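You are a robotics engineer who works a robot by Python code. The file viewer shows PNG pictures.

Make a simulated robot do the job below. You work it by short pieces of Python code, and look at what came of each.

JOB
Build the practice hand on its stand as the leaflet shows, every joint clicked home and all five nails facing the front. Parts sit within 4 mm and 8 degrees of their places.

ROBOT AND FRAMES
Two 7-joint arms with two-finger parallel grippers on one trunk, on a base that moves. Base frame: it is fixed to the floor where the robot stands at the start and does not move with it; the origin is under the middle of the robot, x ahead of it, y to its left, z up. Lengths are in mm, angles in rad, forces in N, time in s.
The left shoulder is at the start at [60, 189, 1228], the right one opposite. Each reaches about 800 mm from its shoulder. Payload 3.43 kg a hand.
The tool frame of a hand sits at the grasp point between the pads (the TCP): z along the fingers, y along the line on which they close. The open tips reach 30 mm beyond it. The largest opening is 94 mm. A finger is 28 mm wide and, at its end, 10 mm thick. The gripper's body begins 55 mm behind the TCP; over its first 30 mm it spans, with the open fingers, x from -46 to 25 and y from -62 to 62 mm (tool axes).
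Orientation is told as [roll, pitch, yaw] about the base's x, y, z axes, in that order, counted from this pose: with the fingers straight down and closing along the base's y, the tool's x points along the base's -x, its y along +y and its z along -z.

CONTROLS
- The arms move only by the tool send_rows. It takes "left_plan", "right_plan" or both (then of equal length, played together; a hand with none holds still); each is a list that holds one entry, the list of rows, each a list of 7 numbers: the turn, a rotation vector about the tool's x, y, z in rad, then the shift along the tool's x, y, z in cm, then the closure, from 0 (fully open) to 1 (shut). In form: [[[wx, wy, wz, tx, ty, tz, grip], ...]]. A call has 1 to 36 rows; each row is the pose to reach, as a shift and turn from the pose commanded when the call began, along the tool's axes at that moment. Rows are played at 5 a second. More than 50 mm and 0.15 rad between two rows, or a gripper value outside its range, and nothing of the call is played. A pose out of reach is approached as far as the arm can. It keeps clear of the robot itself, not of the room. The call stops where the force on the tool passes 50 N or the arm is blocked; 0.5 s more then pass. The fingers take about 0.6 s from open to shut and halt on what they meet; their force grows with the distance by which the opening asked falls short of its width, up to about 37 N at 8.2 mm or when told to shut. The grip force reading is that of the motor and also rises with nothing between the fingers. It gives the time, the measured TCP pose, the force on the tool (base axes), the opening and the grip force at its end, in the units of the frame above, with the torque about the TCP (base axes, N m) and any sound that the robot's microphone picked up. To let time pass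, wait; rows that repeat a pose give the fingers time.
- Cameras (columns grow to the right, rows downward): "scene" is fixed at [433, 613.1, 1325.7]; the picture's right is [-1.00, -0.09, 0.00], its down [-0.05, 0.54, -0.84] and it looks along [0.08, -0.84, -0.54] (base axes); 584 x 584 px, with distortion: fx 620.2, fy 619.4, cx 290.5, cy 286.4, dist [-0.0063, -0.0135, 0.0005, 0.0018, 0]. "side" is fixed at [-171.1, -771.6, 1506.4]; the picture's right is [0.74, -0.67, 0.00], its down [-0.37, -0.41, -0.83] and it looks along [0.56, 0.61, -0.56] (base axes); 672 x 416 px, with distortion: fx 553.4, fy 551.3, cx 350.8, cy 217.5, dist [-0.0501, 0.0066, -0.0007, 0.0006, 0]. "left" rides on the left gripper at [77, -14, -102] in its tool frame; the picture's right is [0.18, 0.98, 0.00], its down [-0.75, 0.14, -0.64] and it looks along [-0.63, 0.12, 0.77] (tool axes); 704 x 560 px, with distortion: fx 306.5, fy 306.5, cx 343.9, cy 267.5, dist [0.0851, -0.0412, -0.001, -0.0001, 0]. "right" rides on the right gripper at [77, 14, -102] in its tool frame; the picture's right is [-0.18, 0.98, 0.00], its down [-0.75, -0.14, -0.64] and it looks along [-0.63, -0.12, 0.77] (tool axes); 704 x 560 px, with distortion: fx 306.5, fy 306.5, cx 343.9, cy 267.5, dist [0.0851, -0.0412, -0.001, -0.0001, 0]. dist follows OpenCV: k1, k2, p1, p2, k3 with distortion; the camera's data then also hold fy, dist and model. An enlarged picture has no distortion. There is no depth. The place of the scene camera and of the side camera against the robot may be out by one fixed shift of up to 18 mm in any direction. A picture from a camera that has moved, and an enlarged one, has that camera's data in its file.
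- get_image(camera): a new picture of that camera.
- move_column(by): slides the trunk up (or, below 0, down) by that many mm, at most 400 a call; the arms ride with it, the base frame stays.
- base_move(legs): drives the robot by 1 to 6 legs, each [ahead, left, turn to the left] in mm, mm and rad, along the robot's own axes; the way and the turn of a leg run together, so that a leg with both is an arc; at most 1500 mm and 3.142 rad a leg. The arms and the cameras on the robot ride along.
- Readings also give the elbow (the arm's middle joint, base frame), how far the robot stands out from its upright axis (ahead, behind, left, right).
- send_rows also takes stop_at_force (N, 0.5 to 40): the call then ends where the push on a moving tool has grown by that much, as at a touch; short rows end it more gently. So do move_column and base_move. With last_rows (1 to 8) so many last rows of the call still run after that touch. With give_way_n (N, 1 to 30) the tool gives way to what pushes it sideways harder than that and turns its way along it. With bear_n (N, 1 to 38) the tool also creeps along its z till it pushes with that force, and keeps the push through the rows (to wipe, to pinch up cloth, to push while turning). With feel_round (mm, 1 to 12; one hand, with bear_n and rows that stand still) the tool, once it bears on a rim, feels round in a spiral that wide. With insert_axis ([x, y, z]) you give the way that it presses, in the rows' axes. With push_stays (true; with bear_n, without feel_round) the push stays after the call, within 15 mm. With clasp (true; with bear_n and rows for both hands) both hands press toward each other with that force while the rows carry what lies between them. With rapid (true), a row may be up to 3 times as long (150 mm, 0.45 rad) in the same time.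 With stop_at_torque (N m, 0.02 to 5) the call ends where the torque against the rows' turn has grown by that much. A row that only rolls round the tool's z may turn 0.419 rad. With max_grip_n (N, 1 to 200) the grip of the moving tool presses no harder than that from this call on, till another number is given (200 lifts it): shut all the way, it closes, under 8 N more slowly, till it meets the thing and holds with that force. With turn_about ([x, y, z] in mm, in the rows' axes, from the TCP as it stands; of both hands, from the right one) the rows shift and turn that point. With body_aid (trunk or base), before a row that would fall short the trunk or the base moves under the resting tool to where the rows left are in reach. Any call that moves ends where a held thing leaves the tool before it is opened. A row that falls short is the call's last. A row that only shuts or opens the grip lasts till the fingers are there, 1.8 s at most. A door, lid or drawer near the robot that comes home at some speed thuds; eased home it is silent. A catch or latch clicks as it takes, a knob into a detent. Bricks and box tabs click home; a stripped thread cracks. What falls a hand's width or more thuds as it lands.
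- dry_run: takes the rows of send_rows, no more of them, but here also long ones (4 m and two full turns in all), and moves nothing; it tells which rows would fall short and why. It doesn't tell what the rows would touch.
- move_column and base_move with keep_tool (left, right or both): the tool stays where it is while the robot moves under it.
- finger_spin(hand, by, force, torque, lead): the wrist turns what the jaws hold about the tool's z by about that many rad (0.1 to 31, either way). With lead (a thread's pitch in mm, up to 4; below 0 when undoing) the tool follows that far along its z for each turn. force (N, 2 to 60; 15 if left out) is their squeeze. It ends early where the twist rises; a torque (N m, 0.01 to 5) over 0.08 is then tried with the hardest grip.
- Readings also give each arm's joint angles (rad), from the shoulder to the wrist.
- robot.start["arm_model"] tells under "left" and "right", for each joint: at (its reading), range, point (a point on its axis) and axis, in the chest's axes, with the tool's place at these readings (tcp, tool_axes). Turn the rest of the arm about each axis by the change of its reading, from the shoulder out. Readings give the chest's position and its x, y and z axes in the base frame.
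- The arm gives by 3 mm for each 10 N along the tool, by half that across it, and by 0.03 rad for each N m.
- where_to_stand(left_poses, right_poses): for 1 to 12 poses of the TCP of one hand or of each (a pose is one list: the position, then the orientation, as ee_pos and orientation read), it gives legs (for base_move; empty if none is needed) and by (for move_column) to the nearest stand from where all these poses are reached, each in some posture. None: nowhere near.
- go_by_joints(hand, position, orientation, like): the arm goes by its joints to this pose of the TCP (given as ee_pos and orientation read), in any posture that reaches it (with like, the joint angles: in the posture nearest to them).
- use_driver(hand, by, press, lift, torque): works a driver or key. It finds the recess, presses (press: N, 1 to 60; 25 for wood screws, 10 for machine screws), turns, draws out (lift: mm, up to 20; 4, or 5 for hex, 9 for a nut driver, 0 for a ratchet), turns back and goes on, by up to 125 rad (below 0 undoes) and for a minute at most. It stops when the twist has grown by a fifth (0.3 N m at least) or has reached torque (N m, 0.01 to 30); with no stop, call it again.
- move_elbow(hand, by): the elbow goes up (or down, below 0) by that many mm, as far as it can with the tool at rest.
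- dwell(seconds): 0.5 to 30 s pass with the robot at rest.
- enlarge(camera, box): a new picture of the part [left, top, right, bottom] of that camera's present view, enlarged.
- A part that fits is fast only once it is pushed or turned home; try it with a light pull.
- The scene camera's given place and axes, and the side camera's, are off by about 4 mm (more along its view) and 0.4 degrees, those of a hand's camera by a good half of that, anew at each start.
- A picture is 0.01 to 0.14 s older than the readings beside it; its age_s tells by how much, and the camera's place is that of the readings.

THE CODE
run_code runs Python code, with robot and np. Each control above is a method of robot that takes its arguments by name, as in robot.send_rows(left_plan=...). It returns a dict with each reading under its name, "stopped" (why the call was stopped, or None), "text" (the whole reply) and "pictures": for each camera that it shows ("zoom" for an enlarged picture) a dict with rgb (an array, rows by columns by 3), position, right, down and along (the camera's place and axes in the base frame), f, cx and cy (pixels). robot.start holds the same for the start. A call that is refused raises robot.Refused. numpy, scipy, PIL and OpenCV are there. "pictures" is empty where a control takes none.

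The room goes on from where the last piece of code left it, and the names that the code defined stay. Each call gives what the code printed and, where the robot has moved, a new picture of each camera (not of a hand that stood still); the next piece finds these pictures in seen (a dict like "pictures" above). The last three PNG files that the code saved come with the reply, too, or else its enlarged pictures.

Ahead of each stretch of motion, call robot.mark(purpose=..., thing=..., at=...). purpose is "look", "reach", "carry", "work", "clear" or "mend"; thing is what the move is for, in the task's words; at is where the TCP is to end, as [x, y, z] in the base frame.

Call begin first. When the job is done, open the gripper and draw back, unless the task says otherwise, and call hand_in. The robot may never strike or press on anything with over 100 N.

Request:
begin()

```text
The code runs in /workdir/runs/start0.
time: 0.0
left_ee_pos: [408.1, 70.9, 1053.2]
left_orientation: [-0.001, 0.001, 0.001]
left_wrist_force: [-0.5, 0.3, -0.4]
left_torque: [0.04, 0.02, 0.04]
left_gripper_width: 94.0
left_finger_force: 0.0
left_joint angles: [-0.328, 0.374, 0.372, 1.827, 0.0, 0.569, 0.328]
left_elbow: [240.6, 124.6, 1468.0]
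right_ee_pos: [312.2, -270.9, 1044.0]
right_orientation: [0.0, 0.003, 0.0]
right_wrist_force: [-0.2, 0.0, 0.3]
right_torque: [0.01, 0.0, -0.01]
right_gripper_width: 94.0
right_finger_force: 0.1
right_joint angles: [0.314, -0.002, 0.696, 2.051, 0.0, 0.396, -0.316]
right_elbow: [182.6, -227.2, 1489.6]
trunk travel left (down, up): [-800.0, 190.0]
robot x, y, heading: [-0.1, -1.0, 0.003]
stands out: [459.0, 230.0, 271.0, 333.0]
chest position: [2.4, 0.0, 1228.9]
chest axes: [[1.0, 0.0, -0.0012], [0.0, 1.0, 0.0006], [0.0012, -0.0006, 1.0]]
at 0 s; pictures: scene, right, left, side
```

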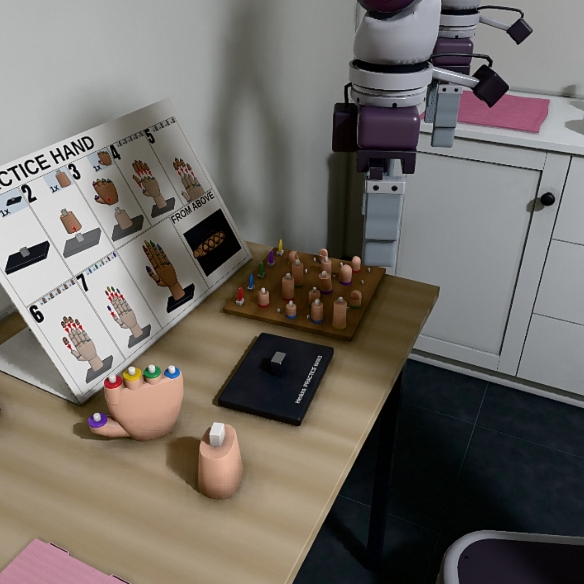

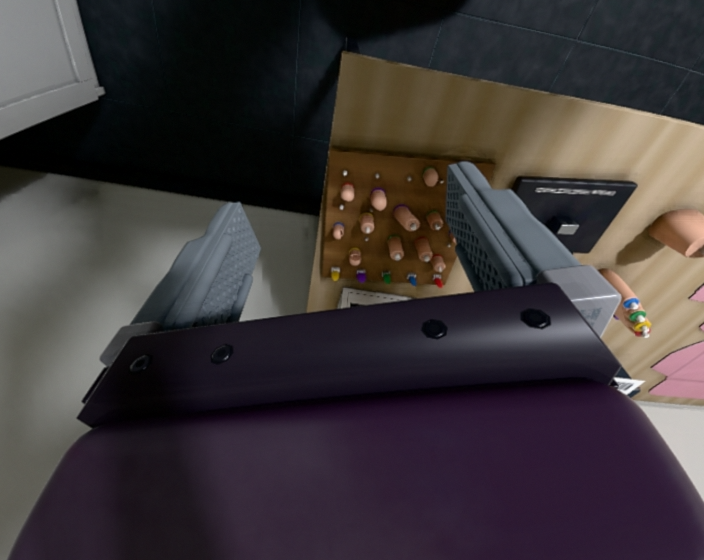

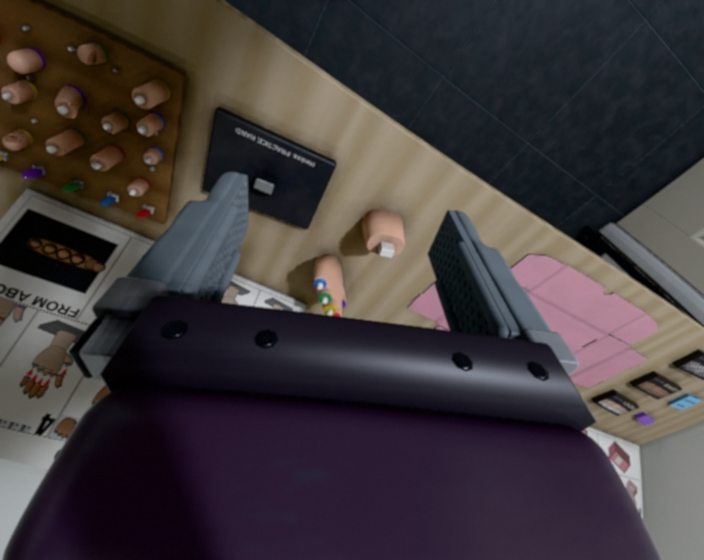

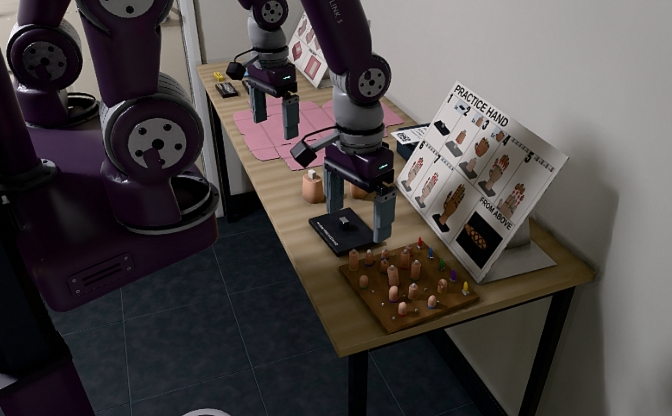

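```python
from PIL import Image
import os
print(os.getcwd())
print(robot.start.keys())
def zoom(cam, box, name):
    r = robot.enlarge(camera=cam, box=box)
    p = r['pictures']['zoom']
    Image.fromarray(p['rgb']).save(name)
    return p
z1=zoom('scene',[0,90,260,410],'z1.png')
z2=zoom('side',[390,70,580,290],'z2.png')
z3=zoom('scene',[210,220,400,350],'z3.png')
print(z1['rgb'].shape, {k:v for k,v in z1.items() if k!='rgb'})
```

```text
/workdir/runs/start0
dict_keys(['stopped', 'text', 'time', 'left_ee_pos', 'left_orientation', 'left_wrist_force', 'left_torque', 'left_gripper_width', 'left_finger_force', 'left_joint angles', 'left_elbow', 'right_ee_pos', 'right_orientation', 'right_wrist_force', 'right_torque', 'right_gripper_width', 'right_finger_force', 'right_joint angles', 'right_elbow', 'trunk travel left (down, up)', 'robot x, y, heading', 'stands out', 'chest position', 'chest axes', 'pictures', 'arm_model'])
(584, 584, 3) {'position': array([ 433. ,  613.1, 1325.7]), 'right': array([-0.9959, -0.0905,  0.    ]), 'down': array([-0.0488,  0.5372, -0.842 ]), 'along': array([ 0.0762, -0.8386, -0.5395]), 'f': 1124.8, 'cx': 546.4, 'cy': 358.7, 'age_s': 0.037}
at 0 s; pictures: z1.png, z2.png, z3.png
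```

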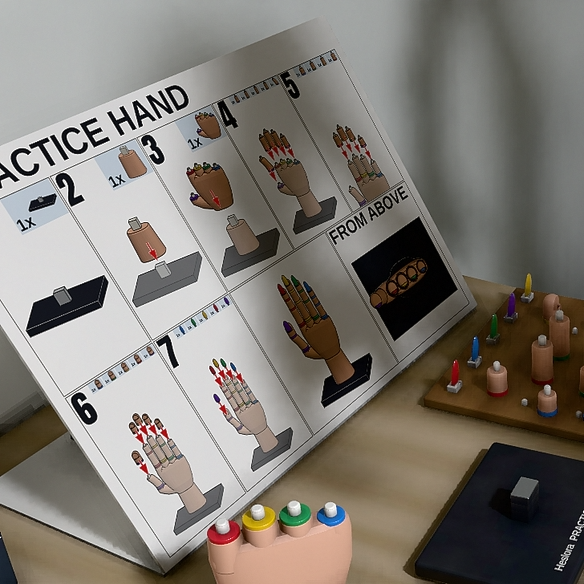

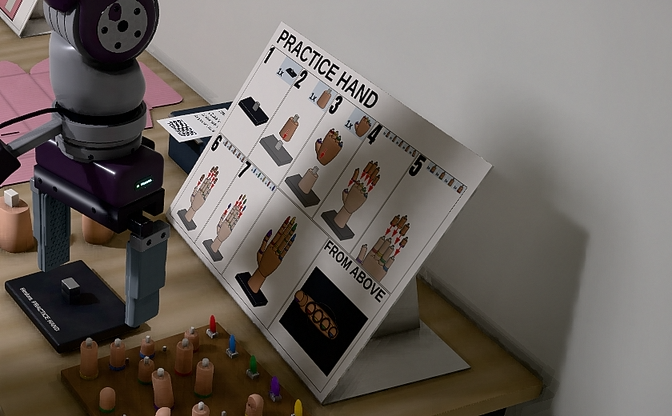

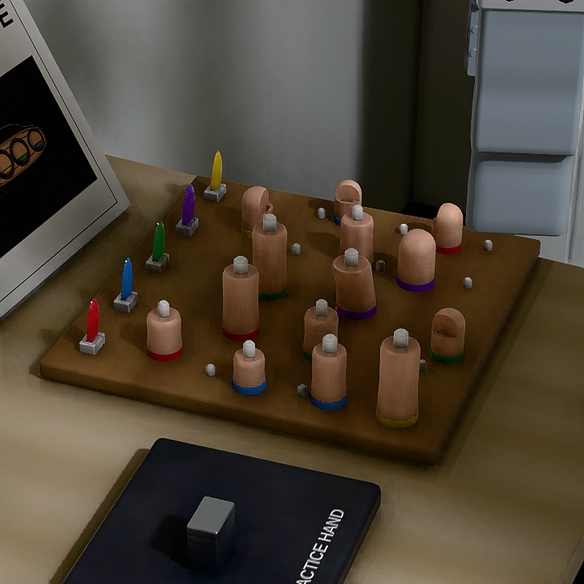

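```python
z1=zoom('scene',[0,170,110,280],'z1.png')
z2=zoom('scene',[80,115,210,245],'z2.png')
z3=zoom('scene',[20,250,170,400],'z3.png')
```

```text
at 0 s; pictures: z1.png, z2.png, z3.png
```

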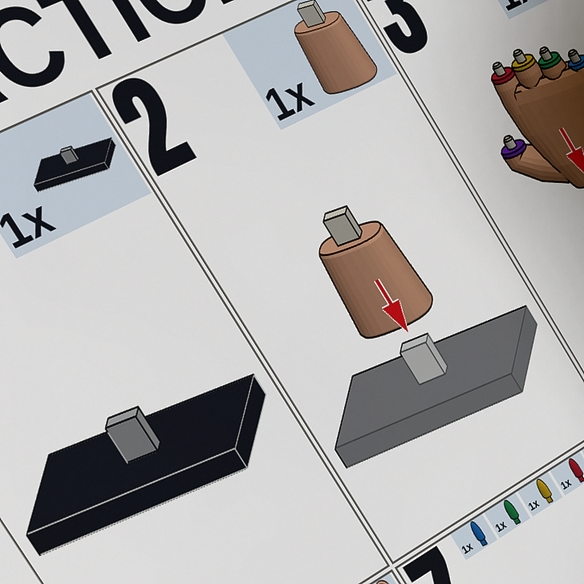

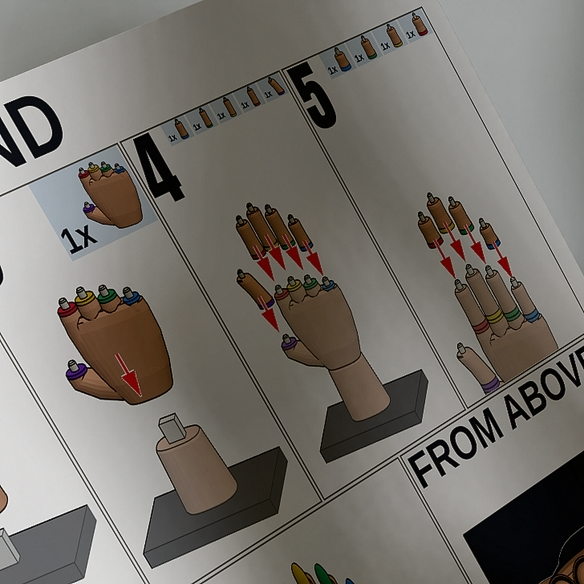

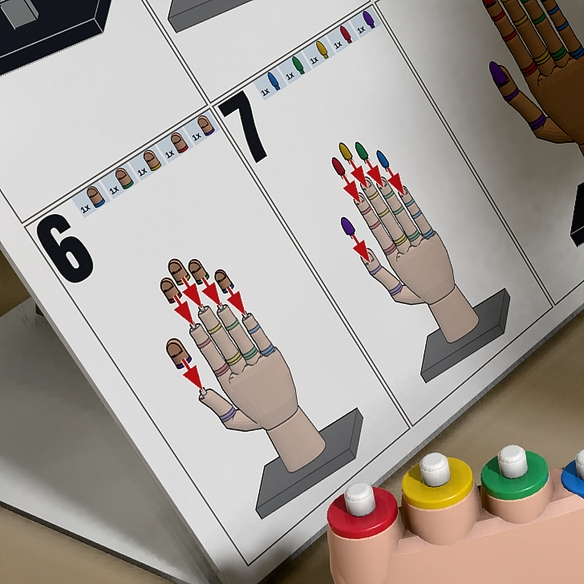

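```python
z1=zoom('scene',[130,220,230,320],'z1.png')
z2=zoom('scene',[170,190,260,280],'z2.png')
z3=zoom('scene',[75,340,255,510],'z3.png')
```

```text
at 0 s; pictures: z1.png, z2.png, z3.png
```

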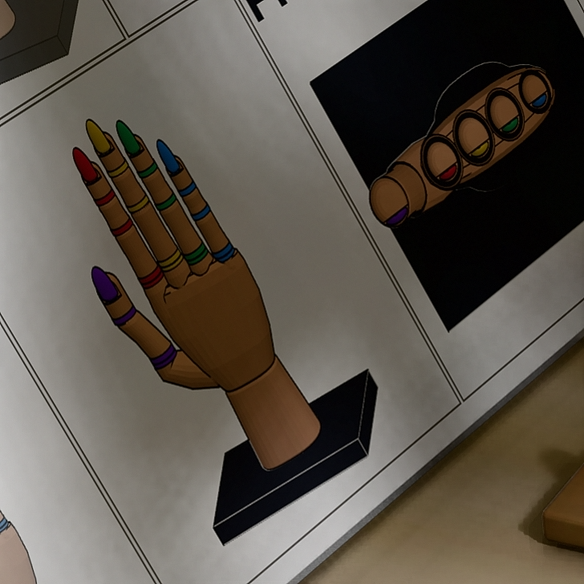

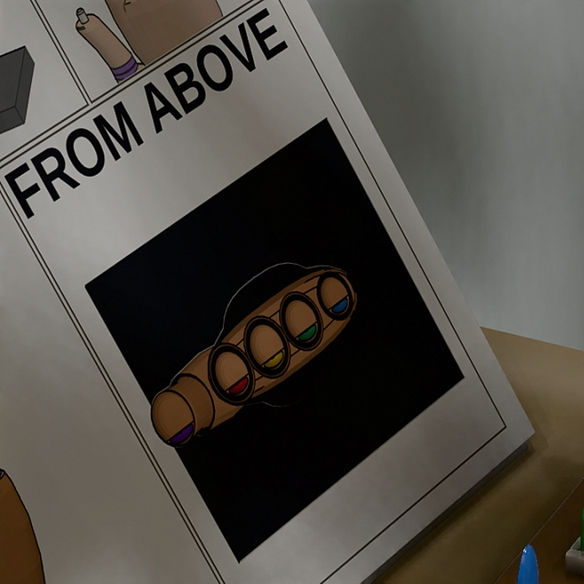

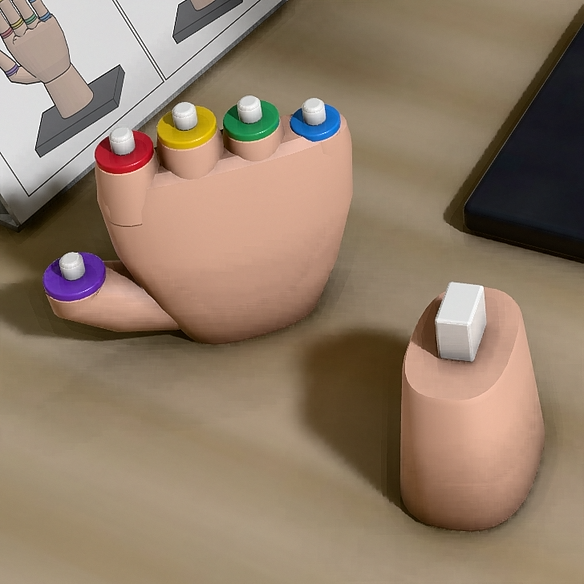

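```python
z1=zoom('right',[315,140,495,300],'z1.png')
z2=zoom('left',[0,0,220,230],'z2.png')
z3=zoom('side',[335,230,490,340],'z3.png')
for z in (z1,z2,z3): print(z['rgb'].shape,{k:v for k,v in z.items() if k!='rgb'})
print(robot.start['arm_model'])
print({k:v for k,v in robot.start['pictures']['right'].items() if k!='rgb'})
```

```text
(563, 704, 3) {'position': array([ 235.1, -256. , 1145. ]), 'right': array([ 1.846e-01,  9.828e-01, -4.000e-04]), 'down': array([ 0.7548, -0.1416,  0.6405]), 'along': array([ 0.6294, -0.1186, -0.768 ]), 'f': 1091.6, 'cx': 138.9, 'cy': 447.4, 'age_s': 0.032}
(563, 704, 3) {'position': array([ 330.8,   55.3, 1155.7]), 'right': array([-1.841e-01,  9.829e-01,  9.000e-04]), 'down': array([0.7541, 0.1406, 0.6416]), 'along': array([ 0.6305,  0.1187, -0.7671]), 'f': 753.7, 'cx': 916.8, 'cy': 650.5, 'age_s': 0.034}
(416, 672, 3) {'position': array([-171.1, -771.6, 1506.4]), 'right': array([ 0.74  , -0.6726,  0.    ]), 'down': array([-0.3747, -0.4123, -0.8304]), 'along': array([ 0.5585,  0.6145, -0.5571]), 'f': 2071.3, 'cx': 103.7, 'cy': -47.2, 'age_s': 0.025}
{'left': {'at': [-0.3276, 0.3728, 0.3721, 1.82771, -0.00017, 0.5688, 0.32777], 'range': [[-2.25147, 2.25147], [-0.31416, 2.70526], [-0.45379, 1.65806], [0.03491, 2.56563], [-2.86234, 2.86234], [-2.00713, 0.95993], [-3.00197, 3.00197]], 'point': [[58.6, 189.5, -99.6], [58.5, 189.5, 0.4], [113.1, 171.0, 148.3], [239.0, 128.2, 241.7], [310.9, 103.8, 187.5], [404.9, 71.8, 32.7], [405.0, 71.8, -37.3]], 'axis': [[-0.0012, 0.0006, 1.0], [0.3217, 0.9468, -0.0001], [0.3217, 0.9468, -0.0001], [0.3217, 0.9468, -0.0001], [-0.5111, 0.1738, 0.8417], [0.3219, 0.9468, 0.0], [-0.0015, 0.0005, 1.0]], 'slides': [False, False, False, False, False, False, False], 'tcp': [405.2, 71.7, -172.3], 'tool_axes': [[-1.0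, 0.0, -0.0015], [0.0, 1.0, -0.0005], [0.0015, -0.0005, -1.0]]}, 'right': {'at': [0.31503, -0.00244, 0.69674, 2.05111, 0.00017, 0.39602, -0.31521], 'range': [[-2.25147, 2.25147], [-0.31416, 2.70526], [-0.45379, 1.65806], [0.03491, 2.56563], [-2.86234, 2.86234], [-2.00713, 0.95993], [-3.00197, 3.00197]], 'point': [[58.6, -188.2, -99.4], [58.5, -188.1, 0.6], [57.9, -187.9, 159.3], [179.7, -227.6, 259.3], [242.0, -247.9, 193.0], [309.7, -270.0, 23.4], [309.8, -270.0, -46.6]], 'axis': [[0.0012, -0.0006, -1.0], [0.3098, 0.9508, -0.0002], [0.3098, 0.9508, -0.0002], [0.3098, 0.9508, -0.0002], [0.3682, -0.1201, -0.922], [0.3099, 0.9508, -0.0001], [0.0015, -0.0006, -1.0]], 'slides': [False, False, False, False, False, False, False], 'tcp': [310.0, -270.1, -181.6], 'tool_axes': [[-1.0, -0.0001, -0.0015], [-0.0001, 1.0, -0.0006], [0.0015, -0.0006, -1.0]]}}
{'position': array([ 235.1, -256. , 1145. ]), 'right': array([ 1.846e-01,  9.828e-01, -4.000e-04]), 'down': array([ 0.7548, -0.1416,  0.6405]), 'along': array([ 0.6294, -0.1186, -0.768 ]), 'f': 306.5, 'cx': 343.9, 'cy': 267.5, 'fy': 306.5, 'dist': array([ 0.0851, -0.0412, -0.001 , -0.0001,  0.    ]), 'model': 'radial', 'age_s': 0.032}
at 0 s; pictures: z1.png, z2.png, z3.png
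```

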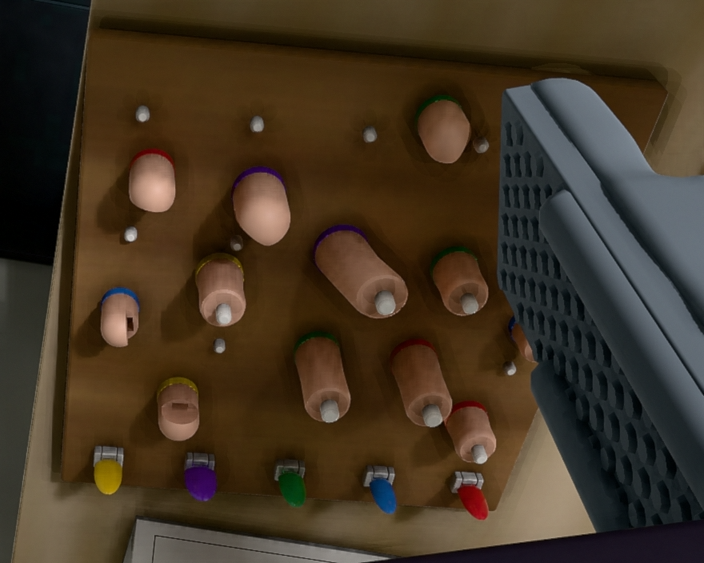

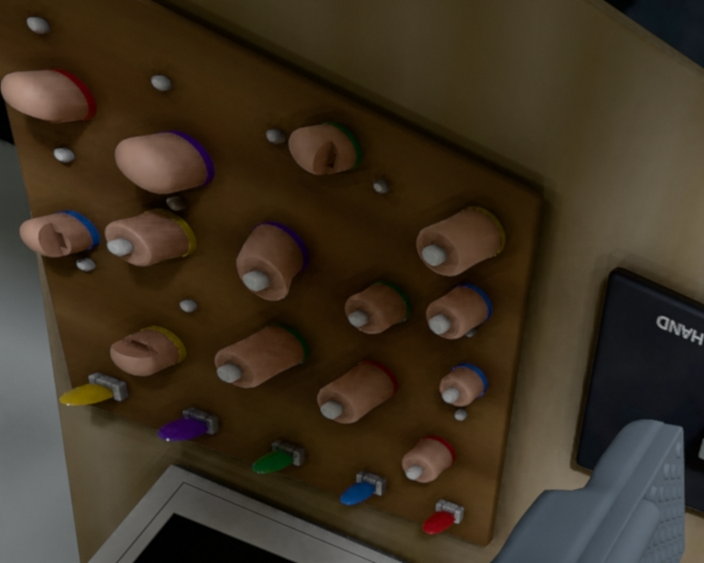

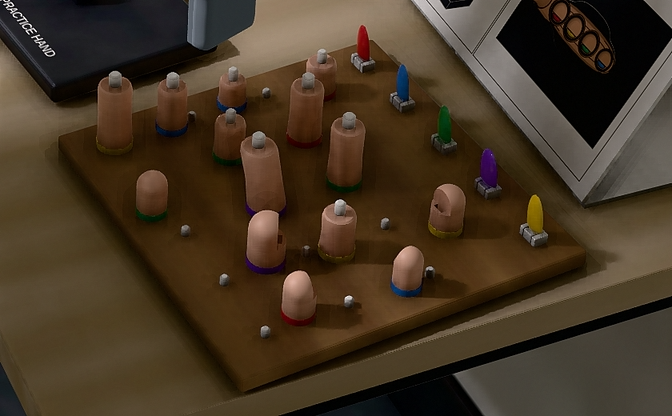

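```python
import pickle
Z={}
def zoom(cam, box, name, key=None):
    r = robot.enlarge(camera=cam, box=box)
    p = r['pictures']['zoom']
    if name: Image.fromarray(p['rgb']).save(name)
    if key: Z[key]=p
    return p
zoom('scene',[225,230,322,327],'z1.png','sA')
zoom('scene',[290,240,387,337],'z2.png','sB')
zoom('right',[320,165,437,258],'z3.png','rA')
for k in Z: print(k,{a:v for a,v in Z[k].items() if a in('f','cx','cy')})
```

```text
sA {'f': 3726.8, 'cx': 394.3, 'cy': 339.6}
sB {'f': 3729.9, 'cx': 3.4, 'cy': 279.2}
rA {'f': 1856.8, 'cx': 144.3, 'cy': 617.3}
at 0 s; pictures: z1.png, z2.png, z3.png
```

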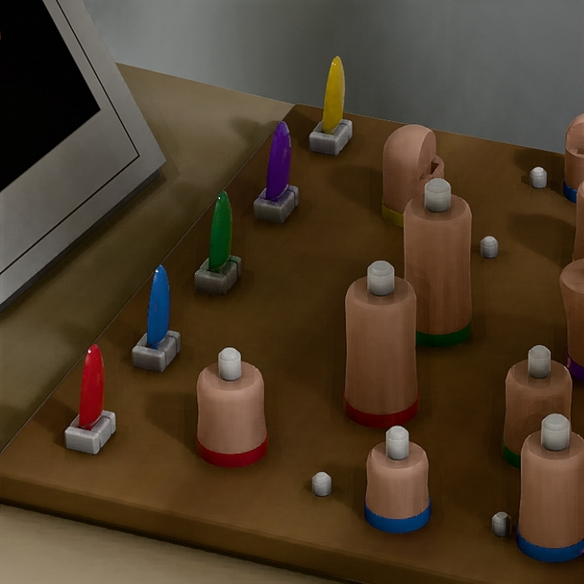

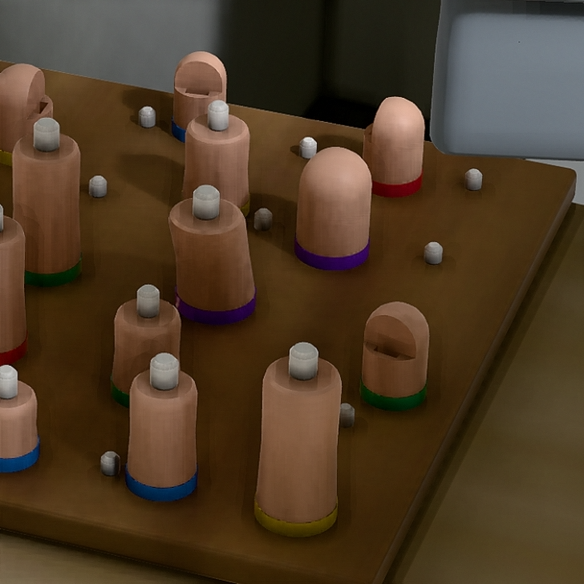

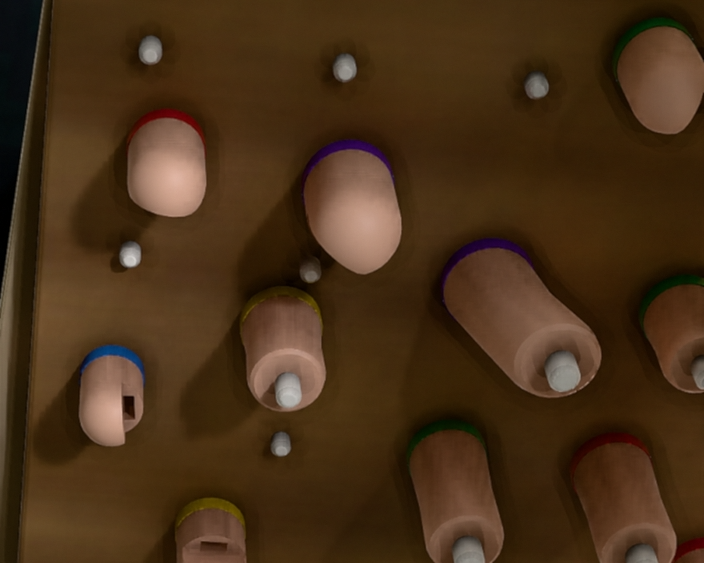

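```python
import time, cv2
from scipy.spatial.transform import Rotation as Rot
SZ={'scene':(584,584),'side':(672,416),'left':(704,560),'right':(704,560)}
def mosaic(cam, box, k=6.0):
    W,H=SZ[cam]; tw,th=W/k,H/k
    l,t,r,b=box
    nx=max(1,int(np.ceil((r-l-tw)/(tw*0.85)))+1); ny=max(1,int(np.ceil((b-t-th)/(th*0.85)))+1)
    xs=np.linspace(l,max(l,r-tw),nx); ys=np.linspace(t,max(t,b-th),ny)
    tiles=[]
    for y in ys:
        for x in xs:
            x=min(x,W-tw); y=min(y,H-th)
            tiles.append(robot.enlarge(camera=cam,box=[int(x),int(y),int(x+tw),int(y+th)])['pictures']['zoom'])
    f=float(np.median([p['f'] for p in tiles]))
    u0=min(-p['cx']/p['f'] for p in tiles); u1=max((p['rgb'].shape[1]-p['cx'])/p['f'] for p in tiles)
    v0=min(-p['cy']/p['f'] for p in tiles); v1=max((p['rgb'].shape[0]-p['cy'])/p['f'] for p in tiles)
    cx=-u0*f; cy=-v0*f; w=int((u1-u0)*f); h=int((v1-v0)*f)
    acc=np.zeros((h,w,3),np.float32); ws=np.zeros((h,w),np.float32)
    for p in tiles:
        s=f/p['f']; M=np.array([[s,0,cx-s*p['cx']],[0,s,cy-s*p['cy']]])
        hh,ww=p['rgb'].shape[:2]
        wt=np.minimum(np.minimum(np.arange(ww)+1,ww-np.arange(ww))[None,:],np.minimum(np.arange(hh)+1,hh-np.arange(hh))[:,None]).astype(np.float32)**2
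        acc+=cv2.warpAffine(p['rgb'].astype(np.float32)*wt[...,None],M,(w,h)); ws+=cv2.warpAffine(wt,M,(w,h))
    img=(acc/np.maximum(ws,1e-6)[...,None]).clip(0,255).astype(np.uint8)
    o={k_:tiles[0][k_] for k_ in('position','right','down','along')}; o.update(rgb=img,f=f,cx=cx,cy=cy,cam=cam)
    return o
t0=time.time()
M0={}
M0['scene']=mosaic('scene',[60,220,440,520])
print(time.time()-t0, M0['scene']['rgb'].shape)
M0['side']=mosaic('side',[285,160,495,345])
M0['right']=mosaic('right',[310,130,704,350])
M0['left']=mosaic('left',[0,0,430,330])
print(time.time()-t0)
for k in M0:
    print(k,M0[k]['rgb'].shape,M0[k]['f'],M0[k]['cx'],M0[k]['cy'])
    Image.fromarray(M0[k]['rgb']).save(f'm0_{k}.png')
pickle.dump(M0,open('M0.pkl','wb'))
```

```text
18.06940722465515 (1800, 2276, 3)
56.73500323295593
scene (1800, 2276, 3) 3699.95 1384.6816204940828 400.6571250135766
side (1102, 1257, 3) 3267.6 395.56478574719705 341.9661818511687
right (1335, 2334, 3) 1875.85 208.59712111363882 833.3178723518948
left (2003, 2608, 3) 1875.0 2084.9113444654845 1621.9443966259253
at 0 s; pictures: m0_side.png
```

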